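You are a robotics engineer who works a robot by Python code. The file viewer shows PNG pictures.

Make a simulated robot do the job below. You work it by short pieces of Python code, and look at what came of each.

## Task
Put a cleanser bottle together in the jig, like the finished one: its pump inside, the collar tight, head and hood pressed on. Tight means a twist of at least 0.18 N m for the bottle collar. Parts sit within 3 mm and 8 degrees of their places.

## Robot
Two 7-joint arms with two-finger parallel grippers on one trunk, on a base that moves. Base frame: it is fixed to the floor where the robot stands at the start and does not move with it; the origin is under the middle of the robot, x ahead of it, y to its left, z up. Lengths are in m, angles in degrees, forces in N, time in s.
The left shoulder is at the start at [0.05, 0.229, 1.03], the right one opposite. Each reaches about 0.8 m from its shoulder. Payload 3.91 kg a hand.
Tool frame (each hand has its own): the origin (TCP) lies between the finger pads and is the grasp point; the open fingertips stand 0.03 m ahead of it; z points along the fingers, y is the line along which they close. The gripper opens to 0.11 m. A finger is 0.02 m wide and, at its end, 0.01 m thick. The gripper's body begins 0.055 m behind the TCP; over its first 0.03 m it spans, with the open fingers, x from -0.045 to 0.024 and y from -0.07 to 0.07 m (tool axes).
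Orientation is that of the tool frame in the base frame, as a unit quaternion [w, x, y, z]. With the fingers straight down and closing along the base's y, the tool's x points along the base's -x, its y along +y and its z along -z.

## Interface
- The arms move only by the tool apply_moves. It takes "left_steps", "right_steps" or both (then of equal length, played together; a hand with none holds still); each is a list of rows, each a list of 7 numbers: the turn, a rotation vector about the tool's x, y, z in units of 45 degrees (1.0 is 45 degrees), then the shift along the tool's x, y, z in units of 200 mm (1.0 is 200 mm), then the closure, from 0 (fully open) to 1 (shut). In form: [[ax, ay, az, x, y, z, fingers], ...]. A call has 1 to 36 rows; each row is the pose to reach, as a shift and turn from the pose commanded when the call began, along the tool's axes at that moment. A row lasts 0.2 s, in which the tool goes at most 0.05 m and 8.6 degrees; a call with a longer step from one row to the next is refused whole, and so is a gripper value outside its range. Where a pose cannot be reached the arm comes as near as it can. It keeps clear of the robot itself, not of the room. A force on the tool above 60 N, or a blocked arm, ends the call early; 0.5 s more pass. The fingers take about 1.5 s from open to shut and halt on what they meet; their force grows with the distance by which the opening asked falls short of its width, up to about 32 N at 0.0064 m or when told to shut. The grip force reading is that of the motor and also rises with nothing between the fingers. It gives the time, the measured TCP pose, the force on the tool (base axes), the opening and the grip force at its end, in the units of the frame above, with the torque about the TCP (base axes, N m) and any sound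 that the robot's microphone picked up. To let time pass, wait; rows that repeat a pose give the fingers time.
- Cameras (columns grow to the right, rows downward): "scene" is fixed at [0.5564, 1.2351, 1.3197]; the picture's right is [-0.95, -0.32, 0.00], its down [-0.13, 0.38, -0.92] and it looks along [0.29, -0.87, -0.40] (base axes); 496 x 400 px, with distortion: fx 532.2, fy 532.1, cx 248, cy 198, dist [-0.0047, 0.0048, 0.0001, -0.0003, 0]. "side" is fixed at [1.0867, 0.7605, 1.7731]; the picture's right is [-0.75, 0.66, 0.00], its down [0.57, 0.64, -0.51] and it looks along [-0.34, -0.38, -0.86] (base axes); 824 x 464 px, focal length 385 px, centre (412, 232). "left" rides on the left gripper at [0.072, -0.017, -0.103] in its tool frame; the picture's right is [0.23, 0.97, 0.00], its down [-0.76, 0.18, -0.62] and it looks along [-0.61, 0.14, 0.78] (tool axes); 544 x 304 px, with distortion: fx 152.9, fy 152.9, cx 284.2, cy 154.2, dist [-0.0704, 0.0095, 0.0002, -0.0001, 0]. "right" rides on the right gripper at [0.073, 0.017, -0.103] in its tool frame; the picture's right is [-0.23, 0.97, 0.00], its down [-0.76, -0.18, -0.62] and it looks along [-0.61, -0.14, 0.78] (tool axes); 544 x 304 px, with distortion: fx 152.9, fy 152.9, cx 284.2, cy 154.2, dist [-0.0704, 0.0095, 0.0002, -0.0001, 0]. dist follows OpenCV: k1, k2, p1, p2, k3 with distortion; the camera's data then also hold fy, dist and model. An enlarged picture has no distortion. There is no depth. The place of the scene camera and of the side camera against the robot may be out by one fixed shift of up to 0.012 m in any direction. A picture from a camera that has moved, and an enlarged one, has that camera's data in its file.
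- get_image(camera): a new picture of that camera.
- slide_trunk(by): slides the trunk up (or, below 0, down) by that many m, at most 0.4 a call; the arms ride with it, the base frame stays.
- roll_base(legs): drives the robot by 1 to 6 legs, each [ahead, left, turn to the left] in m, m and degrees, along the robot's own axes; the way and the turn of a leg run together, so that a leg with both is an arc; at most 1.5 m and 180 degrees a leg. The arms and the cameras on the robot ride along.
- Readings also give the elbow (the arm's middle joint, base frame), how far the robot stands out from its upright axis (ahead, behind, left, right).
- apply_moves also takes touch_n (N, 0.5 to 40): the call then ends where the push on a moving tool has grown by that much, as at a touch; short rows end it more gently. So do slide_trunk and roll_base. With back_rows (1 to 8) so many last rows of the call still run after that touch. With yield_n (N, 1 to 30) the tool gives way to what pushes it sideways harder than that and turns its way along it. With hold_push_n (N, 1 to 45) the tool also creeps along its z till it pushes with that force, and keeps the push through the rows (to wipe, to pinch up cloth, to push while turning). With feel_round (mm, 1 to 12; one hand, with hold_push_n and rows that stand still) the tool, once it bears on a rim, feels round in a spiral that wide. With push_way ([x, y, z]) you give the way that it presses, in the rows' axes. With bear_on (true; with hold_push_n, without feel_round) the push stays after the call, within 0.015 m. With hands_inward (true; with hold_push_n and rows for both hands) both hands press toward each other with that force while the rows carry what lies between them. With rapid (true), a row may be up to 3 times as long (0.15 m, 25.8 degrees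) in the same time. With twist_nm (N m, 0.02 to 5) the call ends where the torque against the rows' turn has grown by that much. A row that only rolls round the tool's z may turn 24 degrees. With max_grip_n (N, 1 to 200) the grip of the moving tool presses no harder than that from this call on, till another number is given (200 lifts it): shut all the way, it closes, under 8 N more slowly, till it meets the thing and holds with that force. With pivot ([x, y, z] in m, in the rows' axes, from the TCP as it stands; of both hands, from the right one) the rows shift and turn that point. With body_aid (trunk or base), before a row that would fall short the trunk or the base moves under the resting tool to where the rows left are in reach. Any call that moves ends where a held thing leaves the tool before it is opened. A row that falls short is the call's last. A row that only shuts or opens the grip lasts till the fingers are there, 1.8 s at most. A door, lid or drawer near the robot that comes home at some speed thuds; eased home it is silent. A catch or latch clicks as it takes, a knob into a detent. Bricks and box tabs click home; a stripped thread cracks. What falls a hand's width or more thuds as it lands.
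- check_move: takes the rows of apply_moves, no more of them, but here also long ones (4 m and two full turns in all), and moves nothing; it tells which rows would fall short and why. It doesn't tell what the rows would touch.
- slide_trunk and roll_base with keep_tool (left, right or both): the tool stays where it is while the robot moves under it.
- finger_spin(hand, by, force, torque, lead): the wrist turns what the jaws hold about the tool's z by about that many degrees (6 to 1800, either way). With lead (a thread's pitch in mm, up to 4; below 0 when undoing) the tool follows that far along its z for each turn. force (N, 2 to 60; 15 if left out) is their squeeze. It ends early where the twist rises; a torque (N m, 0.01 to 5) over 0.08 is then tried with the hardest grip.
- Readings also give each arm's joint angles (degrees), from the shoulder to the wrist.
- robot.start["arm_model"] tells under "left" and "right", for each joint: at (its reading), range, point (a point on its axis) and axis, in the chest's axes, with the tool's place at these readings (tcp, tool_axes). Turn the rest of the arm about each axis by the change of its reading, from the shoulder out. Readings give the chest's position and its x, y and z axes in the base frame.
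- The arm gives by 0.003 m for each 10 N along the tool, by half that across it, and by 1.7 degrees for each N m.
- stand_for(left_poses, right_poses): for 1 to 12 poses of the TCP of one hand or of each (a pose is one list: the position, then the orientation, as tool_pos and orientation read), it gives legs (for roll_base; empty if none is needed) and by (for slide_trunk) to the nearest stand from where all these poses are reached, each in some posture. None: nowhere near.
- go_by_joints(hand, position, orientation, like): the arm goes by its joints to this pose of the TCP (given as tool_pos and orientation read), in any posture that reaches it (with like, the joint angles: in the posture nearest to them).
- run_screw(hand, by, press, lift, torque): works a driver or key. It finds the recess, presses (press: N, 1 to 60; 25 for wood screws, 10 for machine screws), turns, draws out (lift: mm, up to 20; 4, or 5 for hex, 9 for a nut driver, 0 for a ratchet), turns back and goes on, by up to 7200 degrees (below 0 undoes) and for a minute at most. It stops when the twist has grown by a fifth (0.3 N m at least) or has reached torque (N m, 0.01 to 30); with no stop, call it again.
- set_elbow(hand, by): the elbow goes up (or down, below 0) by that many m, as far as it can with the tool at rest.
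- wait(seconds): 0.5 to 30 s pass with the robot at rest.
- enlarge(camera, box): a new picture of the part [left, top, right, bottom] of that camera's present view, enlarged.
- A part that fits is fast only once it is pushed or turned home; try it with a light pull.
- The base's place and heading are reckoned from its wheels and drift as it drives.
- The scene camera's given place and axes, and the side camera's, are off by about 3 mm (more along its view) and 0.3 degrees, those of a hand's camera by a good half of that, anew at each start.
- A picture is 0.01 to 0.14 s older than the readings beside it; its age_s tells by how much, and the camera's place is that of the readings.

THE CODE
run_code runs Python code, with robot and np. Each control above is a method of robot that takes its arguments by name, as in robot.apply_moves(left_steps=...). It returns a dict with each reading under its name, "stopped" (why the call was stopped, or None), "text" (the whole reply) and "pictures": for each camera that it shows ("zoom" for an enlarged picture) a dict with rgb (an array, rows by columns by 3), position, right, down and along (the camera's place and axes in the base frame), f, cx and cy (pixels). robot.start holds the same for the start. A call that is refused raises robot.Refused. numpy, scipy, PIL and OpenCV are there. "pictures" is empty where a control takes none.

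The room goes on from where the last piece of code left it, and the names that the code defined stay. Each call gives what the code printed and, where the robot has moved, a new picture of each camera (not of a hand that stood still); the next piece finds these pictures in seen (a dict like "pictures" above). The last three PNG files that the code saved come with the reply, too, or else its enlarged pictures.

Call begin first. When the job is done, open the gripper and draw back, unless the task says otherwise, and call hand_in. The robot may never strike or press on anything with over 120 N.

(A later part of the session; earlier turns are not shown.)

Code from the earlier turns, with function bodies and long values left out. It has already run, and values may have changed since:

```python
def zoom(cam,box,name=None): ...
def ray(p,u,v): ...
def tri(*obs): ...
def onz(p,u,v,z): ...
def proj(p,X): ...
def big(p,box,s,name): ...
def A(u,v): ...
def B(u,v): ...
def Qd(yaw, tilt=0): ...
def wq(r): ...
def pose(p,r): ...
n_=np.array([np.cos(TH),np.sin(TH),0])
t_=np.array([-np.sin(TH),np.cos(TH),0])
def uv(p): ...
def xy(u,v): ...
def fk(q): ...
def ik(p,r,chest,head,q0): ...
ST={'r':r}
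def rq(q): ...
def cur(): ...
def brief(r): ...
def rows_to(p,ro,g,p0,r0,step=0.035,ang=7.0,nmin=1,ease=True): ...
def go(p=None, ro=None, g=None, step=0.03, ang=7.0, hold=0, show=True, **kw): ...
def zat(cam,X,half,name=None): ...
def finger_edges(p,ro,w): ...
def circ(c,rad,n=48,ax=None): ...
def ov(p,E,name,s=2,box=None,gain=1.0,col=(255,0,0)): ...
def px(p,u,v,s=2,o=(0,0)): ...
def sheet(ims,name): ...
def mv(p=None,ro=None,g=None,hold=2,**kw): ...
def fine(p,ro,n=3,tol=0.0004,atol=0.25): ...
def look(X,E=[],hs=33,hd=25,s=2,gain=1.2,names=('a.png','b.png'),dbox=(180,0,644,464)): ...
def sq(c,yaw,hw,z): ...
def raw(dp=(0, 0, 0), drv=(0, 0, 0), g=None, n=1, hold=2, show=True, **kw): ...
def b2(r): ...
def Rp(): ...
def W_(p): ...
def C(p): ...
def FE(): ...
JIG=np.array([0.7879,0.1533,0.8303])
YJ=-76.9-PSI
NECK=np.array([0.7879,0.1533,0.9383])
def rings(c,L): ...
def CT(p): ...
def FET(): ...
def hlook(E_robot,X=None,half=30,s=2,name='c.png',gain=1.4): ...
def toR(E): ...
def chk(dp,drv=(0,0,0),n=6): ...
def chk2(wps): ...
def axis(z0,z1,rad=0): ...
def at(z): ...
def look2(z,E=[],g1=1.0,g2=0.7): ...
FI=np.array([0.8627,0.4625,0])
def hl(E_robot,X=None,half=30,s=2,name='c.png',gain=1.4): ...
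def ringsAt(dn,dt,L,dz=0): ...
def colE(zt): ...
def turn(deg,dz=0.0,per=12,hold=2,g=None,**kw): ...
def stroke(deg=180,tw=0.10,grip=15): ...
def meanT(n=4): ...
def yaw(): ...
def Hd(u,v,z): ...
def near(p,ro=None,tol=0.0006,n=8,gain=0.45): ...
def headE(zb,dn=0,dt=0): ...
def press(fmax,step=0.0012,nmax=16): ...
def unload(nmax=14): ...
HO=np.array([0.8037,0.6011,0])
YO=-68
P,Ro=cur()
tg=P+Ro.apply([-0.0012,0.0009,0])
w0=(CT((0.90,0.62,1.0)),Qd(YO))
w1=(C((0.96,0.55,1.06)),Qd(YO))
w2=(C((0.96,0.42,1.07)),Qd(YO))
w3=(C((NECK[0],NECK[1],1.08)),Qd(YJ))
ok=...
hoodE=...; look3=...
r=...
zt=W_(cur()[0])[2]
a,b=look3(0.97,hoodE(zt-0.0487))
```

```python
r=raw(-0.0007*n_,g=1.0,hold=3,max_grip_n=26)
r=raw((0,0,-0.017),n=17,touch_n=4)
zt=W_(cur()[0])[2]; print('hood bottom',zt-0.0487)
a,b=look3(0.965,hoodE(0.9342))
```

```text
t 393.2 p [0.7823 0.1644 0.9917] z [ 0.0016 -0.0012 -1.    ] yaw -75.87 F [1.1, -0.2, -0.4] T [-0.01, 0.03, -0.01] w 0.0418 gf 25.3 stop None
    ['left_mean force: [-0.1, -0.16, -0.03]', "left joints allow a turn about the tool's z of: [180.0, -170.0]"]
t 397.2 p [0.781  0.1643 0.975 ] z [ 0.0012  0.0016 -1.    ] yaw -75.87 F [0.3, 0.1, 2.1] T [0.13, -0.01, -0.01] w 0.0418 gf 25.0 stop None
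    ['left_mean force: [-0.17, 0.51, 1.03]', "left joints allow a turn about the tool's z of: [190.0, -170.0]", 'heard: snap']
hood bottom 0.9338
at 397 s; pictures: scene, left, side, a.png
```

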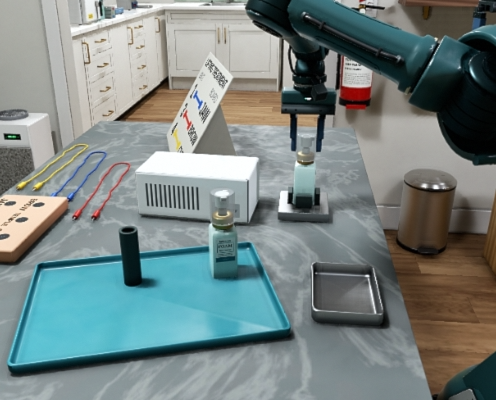

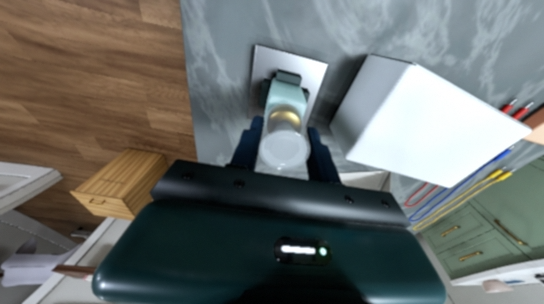

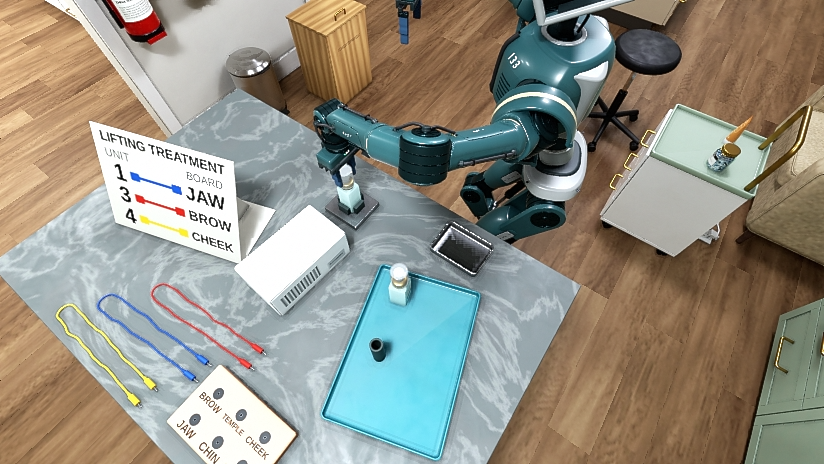

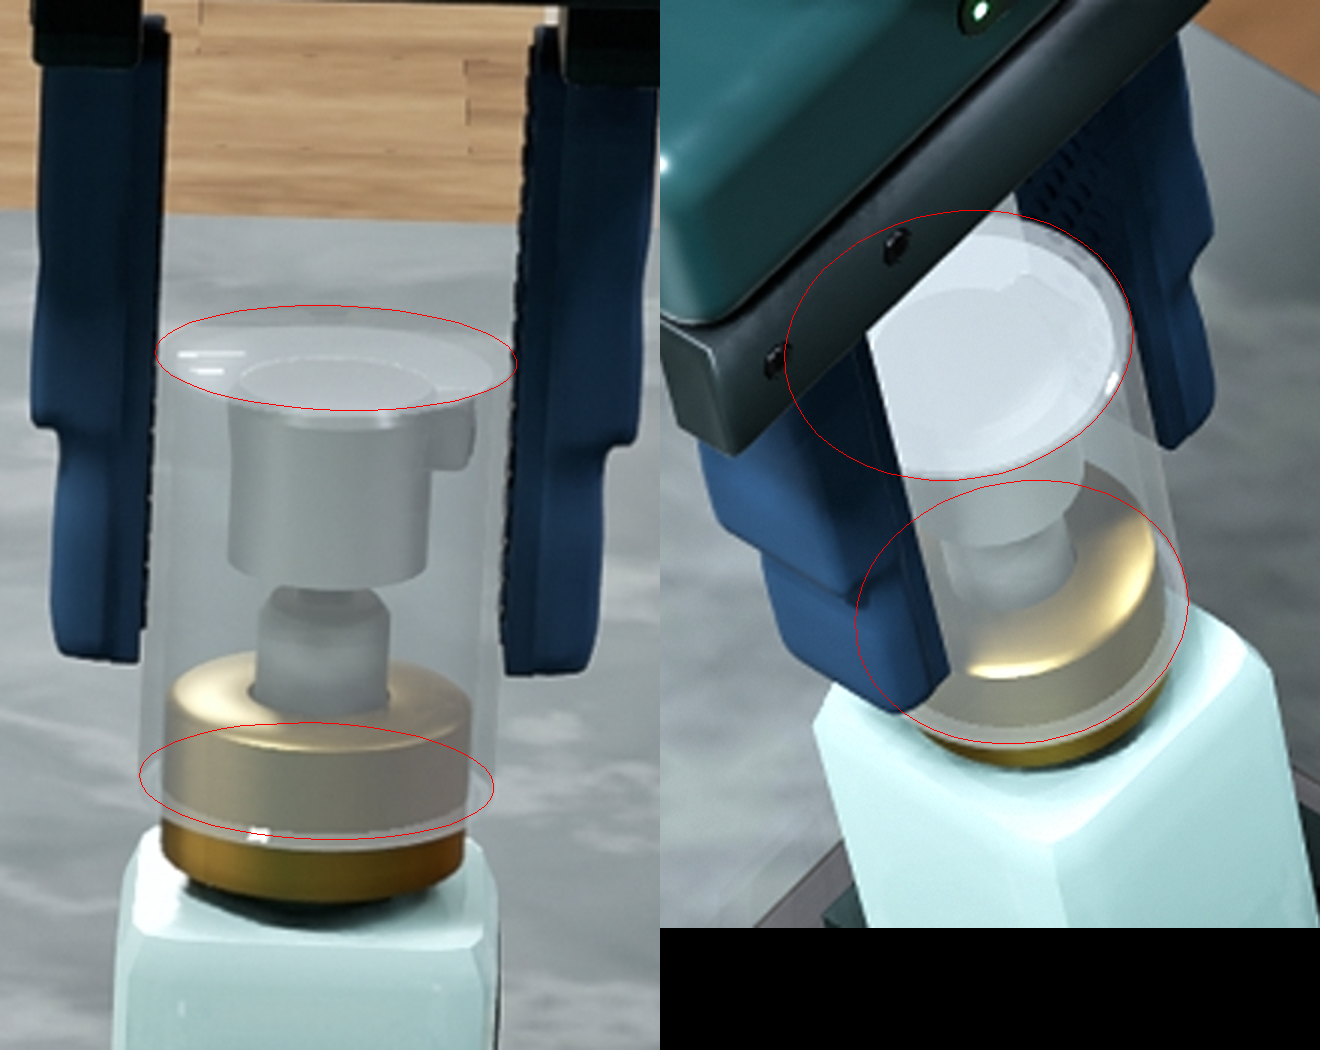

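```python
press(11,nmax=10)
unload()
z0=cur()[0][2]
a0=zat('scene',(NECK[0],NECK[1],0.91),48,'l0')
r=raw((0,0,0.005),n=4,hold=3,touch_n=4)
a1=zat('scene',(NECK[0],NECK[1],0.91),48,'l1')
print('rise',cur()[0][2]-z0)
E=hoodE(0.9335)[:48]+sq(NECK,10.5,0.023,0.9175)
sheet([ov(a0,E,None,2,(130,0,370,394),1.0),ov(a1,E,None,2,(130,0,370,394),1.0)],'a.png')
```

```text
0 [0.7869 0.1532 0.9827] [0.29, 0.88, 4.3] [0.12, -0.02, 0.01] 0.0418 []
1 [0.7869 0.1532 0.9827] [0.59, 1.07, 6.15] [0.13, 0.0, 0.0] 0.0418 []
2 [0.7868 0.1531 0.9827] [0.53, 1.75, 9.64] [0.15, 0.0, -0.01] 0.0418 []
3 [0.7867 0.153  0.9827] [0.9, 2.29, 11.48] [0.24, 0.01, 0.0] 0.0418 []
0 [0.7868 0.153  0.9827] [0.34, 1.34, 5.75]
1 [0.7868 0.1531 0.9827] [0.06, 0.55, 2.58]
2 [0.7881 0.1526 0.9825] [0.78, -0.53, 2.68]
3 [0.7881 0.1526 0.9825] [0.57, -0.57, 2.45]
4 [0.7881 0.1526 0.9825] [0.09, -0.07, 0.14]
t 407.9 p [0.7824 0.1654 0.9783] z [-0.0016  0.0012 -1.    ] yaw -75.87 F [-0.7, 0.4, -1.2] T [-0.01, 0.01, -0.02] w 0.0418 gf 24.8 stop None
    ['left_mean force: [0.06, -0.1, -0.9]', "left joints allow a turn about the tool's z of: [190.0, -170.0]"]
rise 0.0032999999999999696
at 408 s; pictures: scene, left, side, a.png
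```

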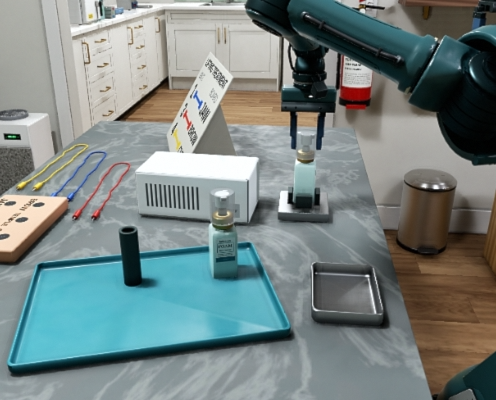

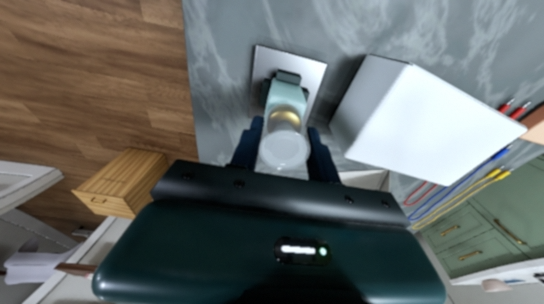

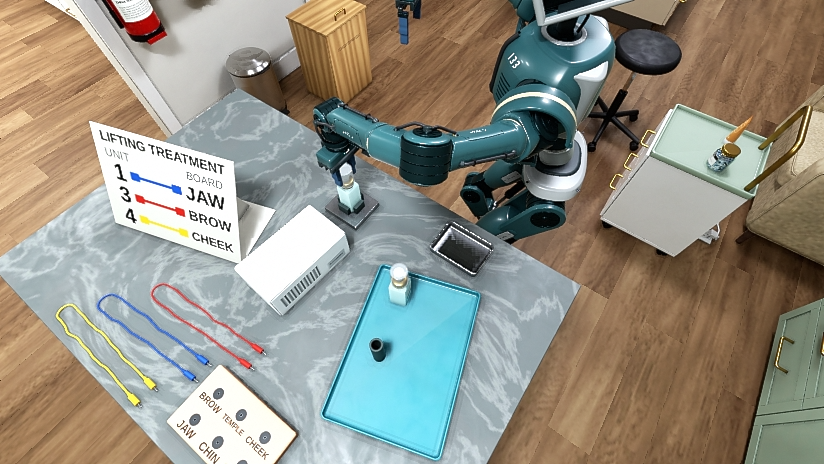

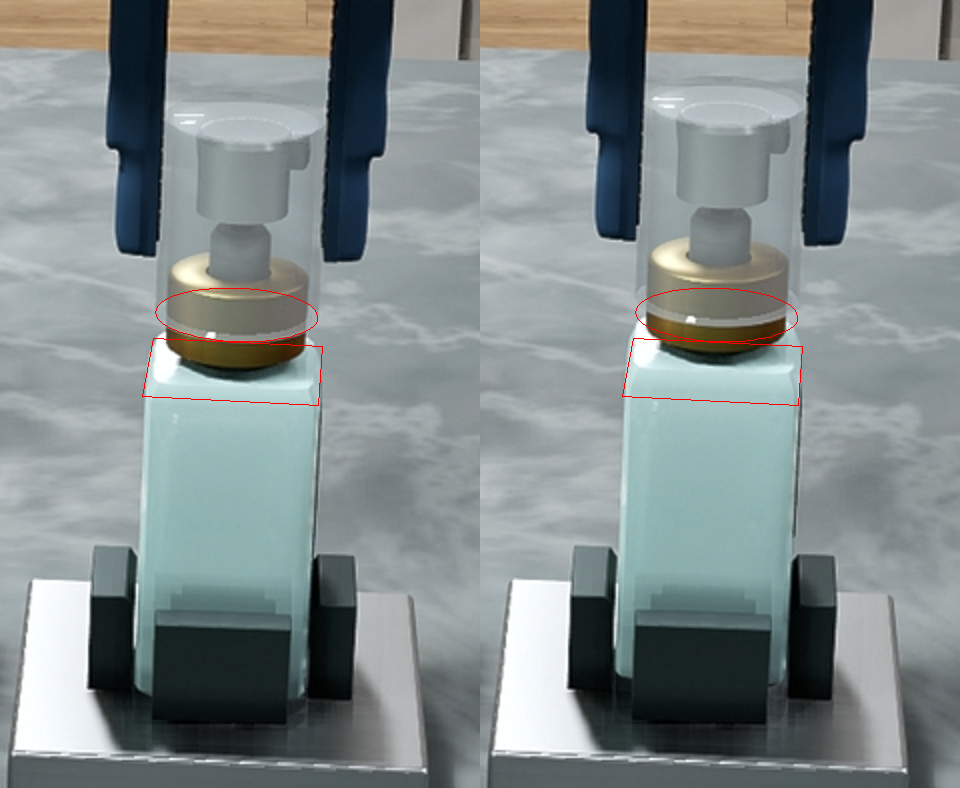

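```python
r=raw((0,0,-0.009),n=9,touch_n=5)
print(W_(cur()[0]))
unload()
r=raw(g=1-0.065/0.11,hold=2)
r=raw((0,0,0.10),n=6)
w=(C((0.70,0.08,1.15)),Qd(-60))
t=chk2([w])
if t.startswith('every'): r=mv(*w,0.0)
r=robot.wait(seconds=2); ST['r']=r; brief(r)
dz=0.0197
L=[(0.0185,0.906),(0.0215,0.914),(0.0215,0.968),(0.0115,0.9645),(0.012,0.9435)]
a=zat('scene',(NECK[0],NECK[1],0.91),48,'l0'); f=zat('scene',(FI[0],FI[1],0.89),62,'l1')
sheet([ov(a,rings(NECK,[(q,z+dz) for q,z in L]),None,2,(130,0,370,394),1.0),ov(f,rings(FI,L),None,2,(130,0,370,394),1.0),ov(a,[],None,2,(130,0,370,394),1.0)],'a.png')
b=zat('side',(NECK[0],NECK[1],0.90),32,'ld')
ov(b,sq(JIG,13.1,0.0355,0.858),'b.png',2,(200,0,640,464),1.0)
```

```text
t 410.2 p [0.7826 0.1636 0.9753] z [ 0.  0. -1.] yaw -75.87 F [0.5, 0.0, 0.7] T [0.06, 0.01, 0.02] w 0.0418 gf 24.7 stop stopped in row 9 (left hand): the force on the tool changed by as much as was asked; the commanded pose now lies on the row's line, as far along as the tool got
    ["left joints allow a turn about the tool's z of: [180.0, -170.0]", "stopped in row 9 (left hand): the force on the tool changed by as much as was asked; the commanded pose now lies on the row's line, as far along as the tool got"]
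[0.7886 0.1523 0.9828]
t 411.4 p [0.7827 0.1636 0.9753] z [-0.0016  0.0012 -1.    ] yaw -75.87 F [-0.1, 0.8, 0.0] T [0.0, 0.01, 0.01] w 0.0652 gf 0.0 stop None
    ['left_mean force: [0.01, -0.09, 0.05]', "left joints allow a turn about the tool's z of: [180.0, -170.0]"]
t 413.1 p [0.7826 0.164  1.0756] z [-0.0016  0.0012 -1.    ] yaw -75.87 F [-0.8, 0.0, -0.5] T [-0.01, 0.02, 0.01] w 0.0652 gf 0.1 stop None
    ['left_mean force: [-0.41, -0.07, 0.33]', "left joints allow a turn about the tool's z of: [180.0, -170.0]"]
every row is in reach
t 414.7 p [0.6941 0.0928 1.1401] z [ 0.0065  0.0032 -1.    ] yaw -60.41 F [0.1, 0.9, 0.3] T [-0.01, 0.0, 0.01] w 0.1099 gf 0.0 stop None
    ['left_mean force: [-0.14, -0.44, 0.04]', "left joints allow a turn about the tool's z of: [210.0, -130.0]"]
    q [-47.6, 147.1, 58.1, 84.9, 124.6, -88.7, 37.5] ch [0.2577, 0.3931, 1.1524]
t 416.7 p [0.6942 0.0928 1.14  ] z [ 0.0047  0.0042 -1.    ] yaw -60.41 F [0.1, -0.4, -0.5] T [0.02, -0.02, -0.01] w 0.1099 gf 0.1 stop None
    ['left_mean force: [0.16, -0.18, -0.12]']
at 417 s; pictures: scene, left, side, a.png, b.png
```

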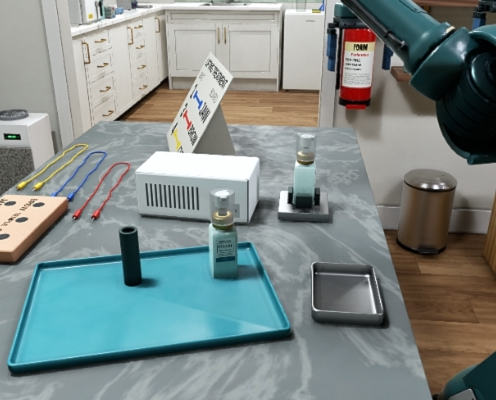

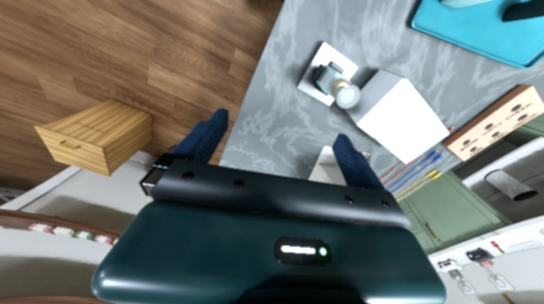

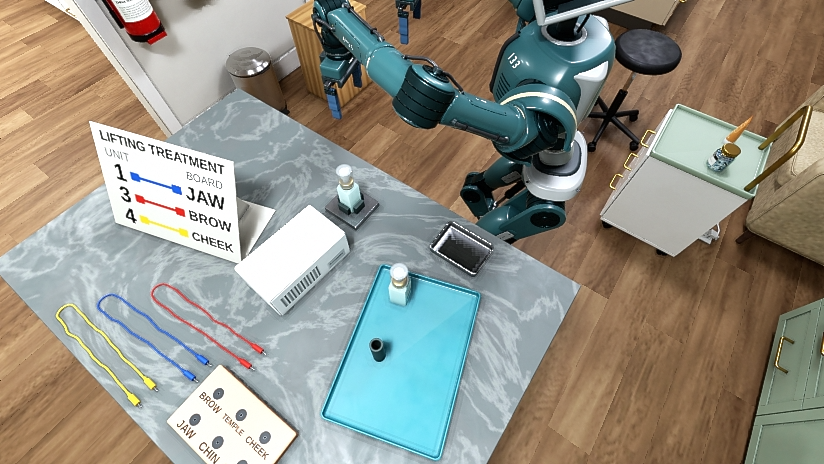

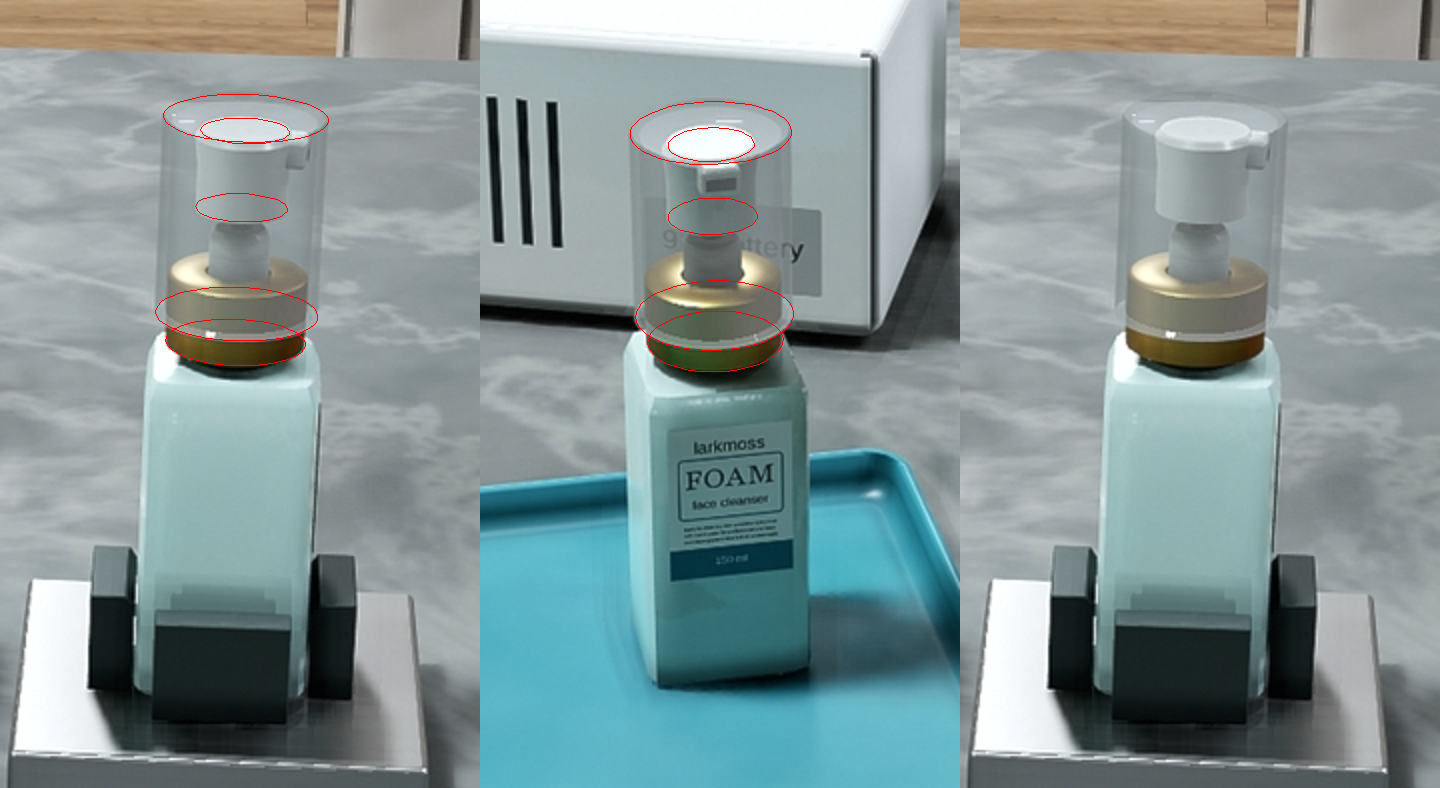

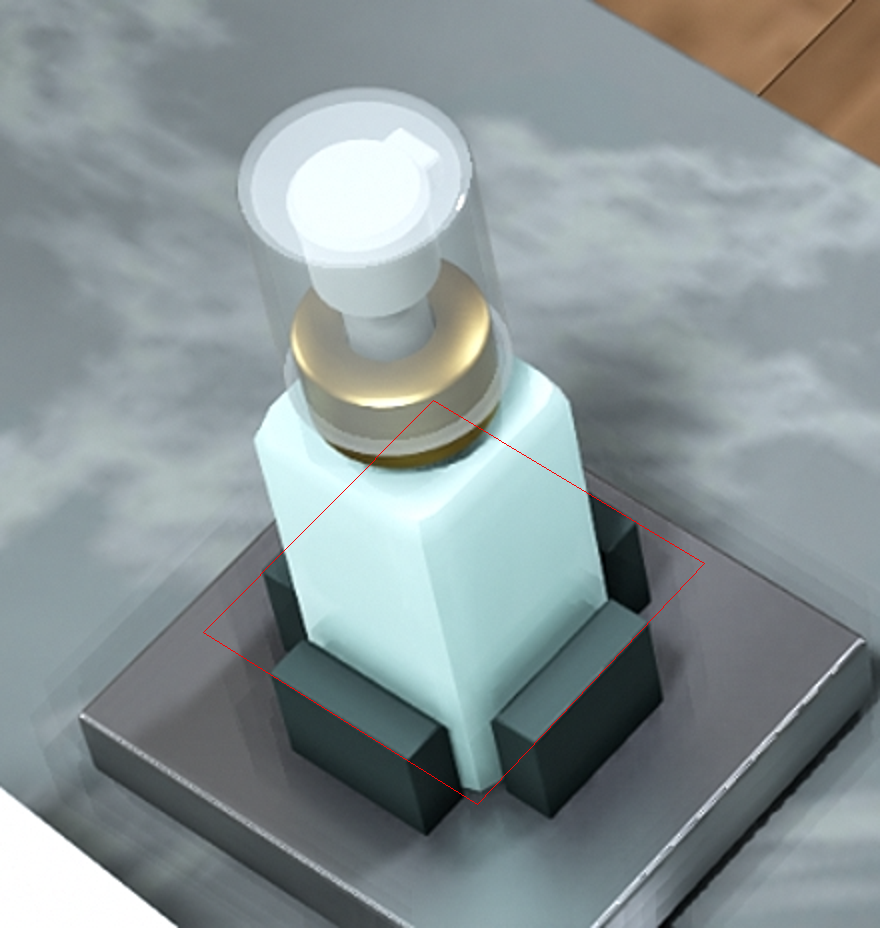

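Request:
hand_in()

```text
Handed in.
```

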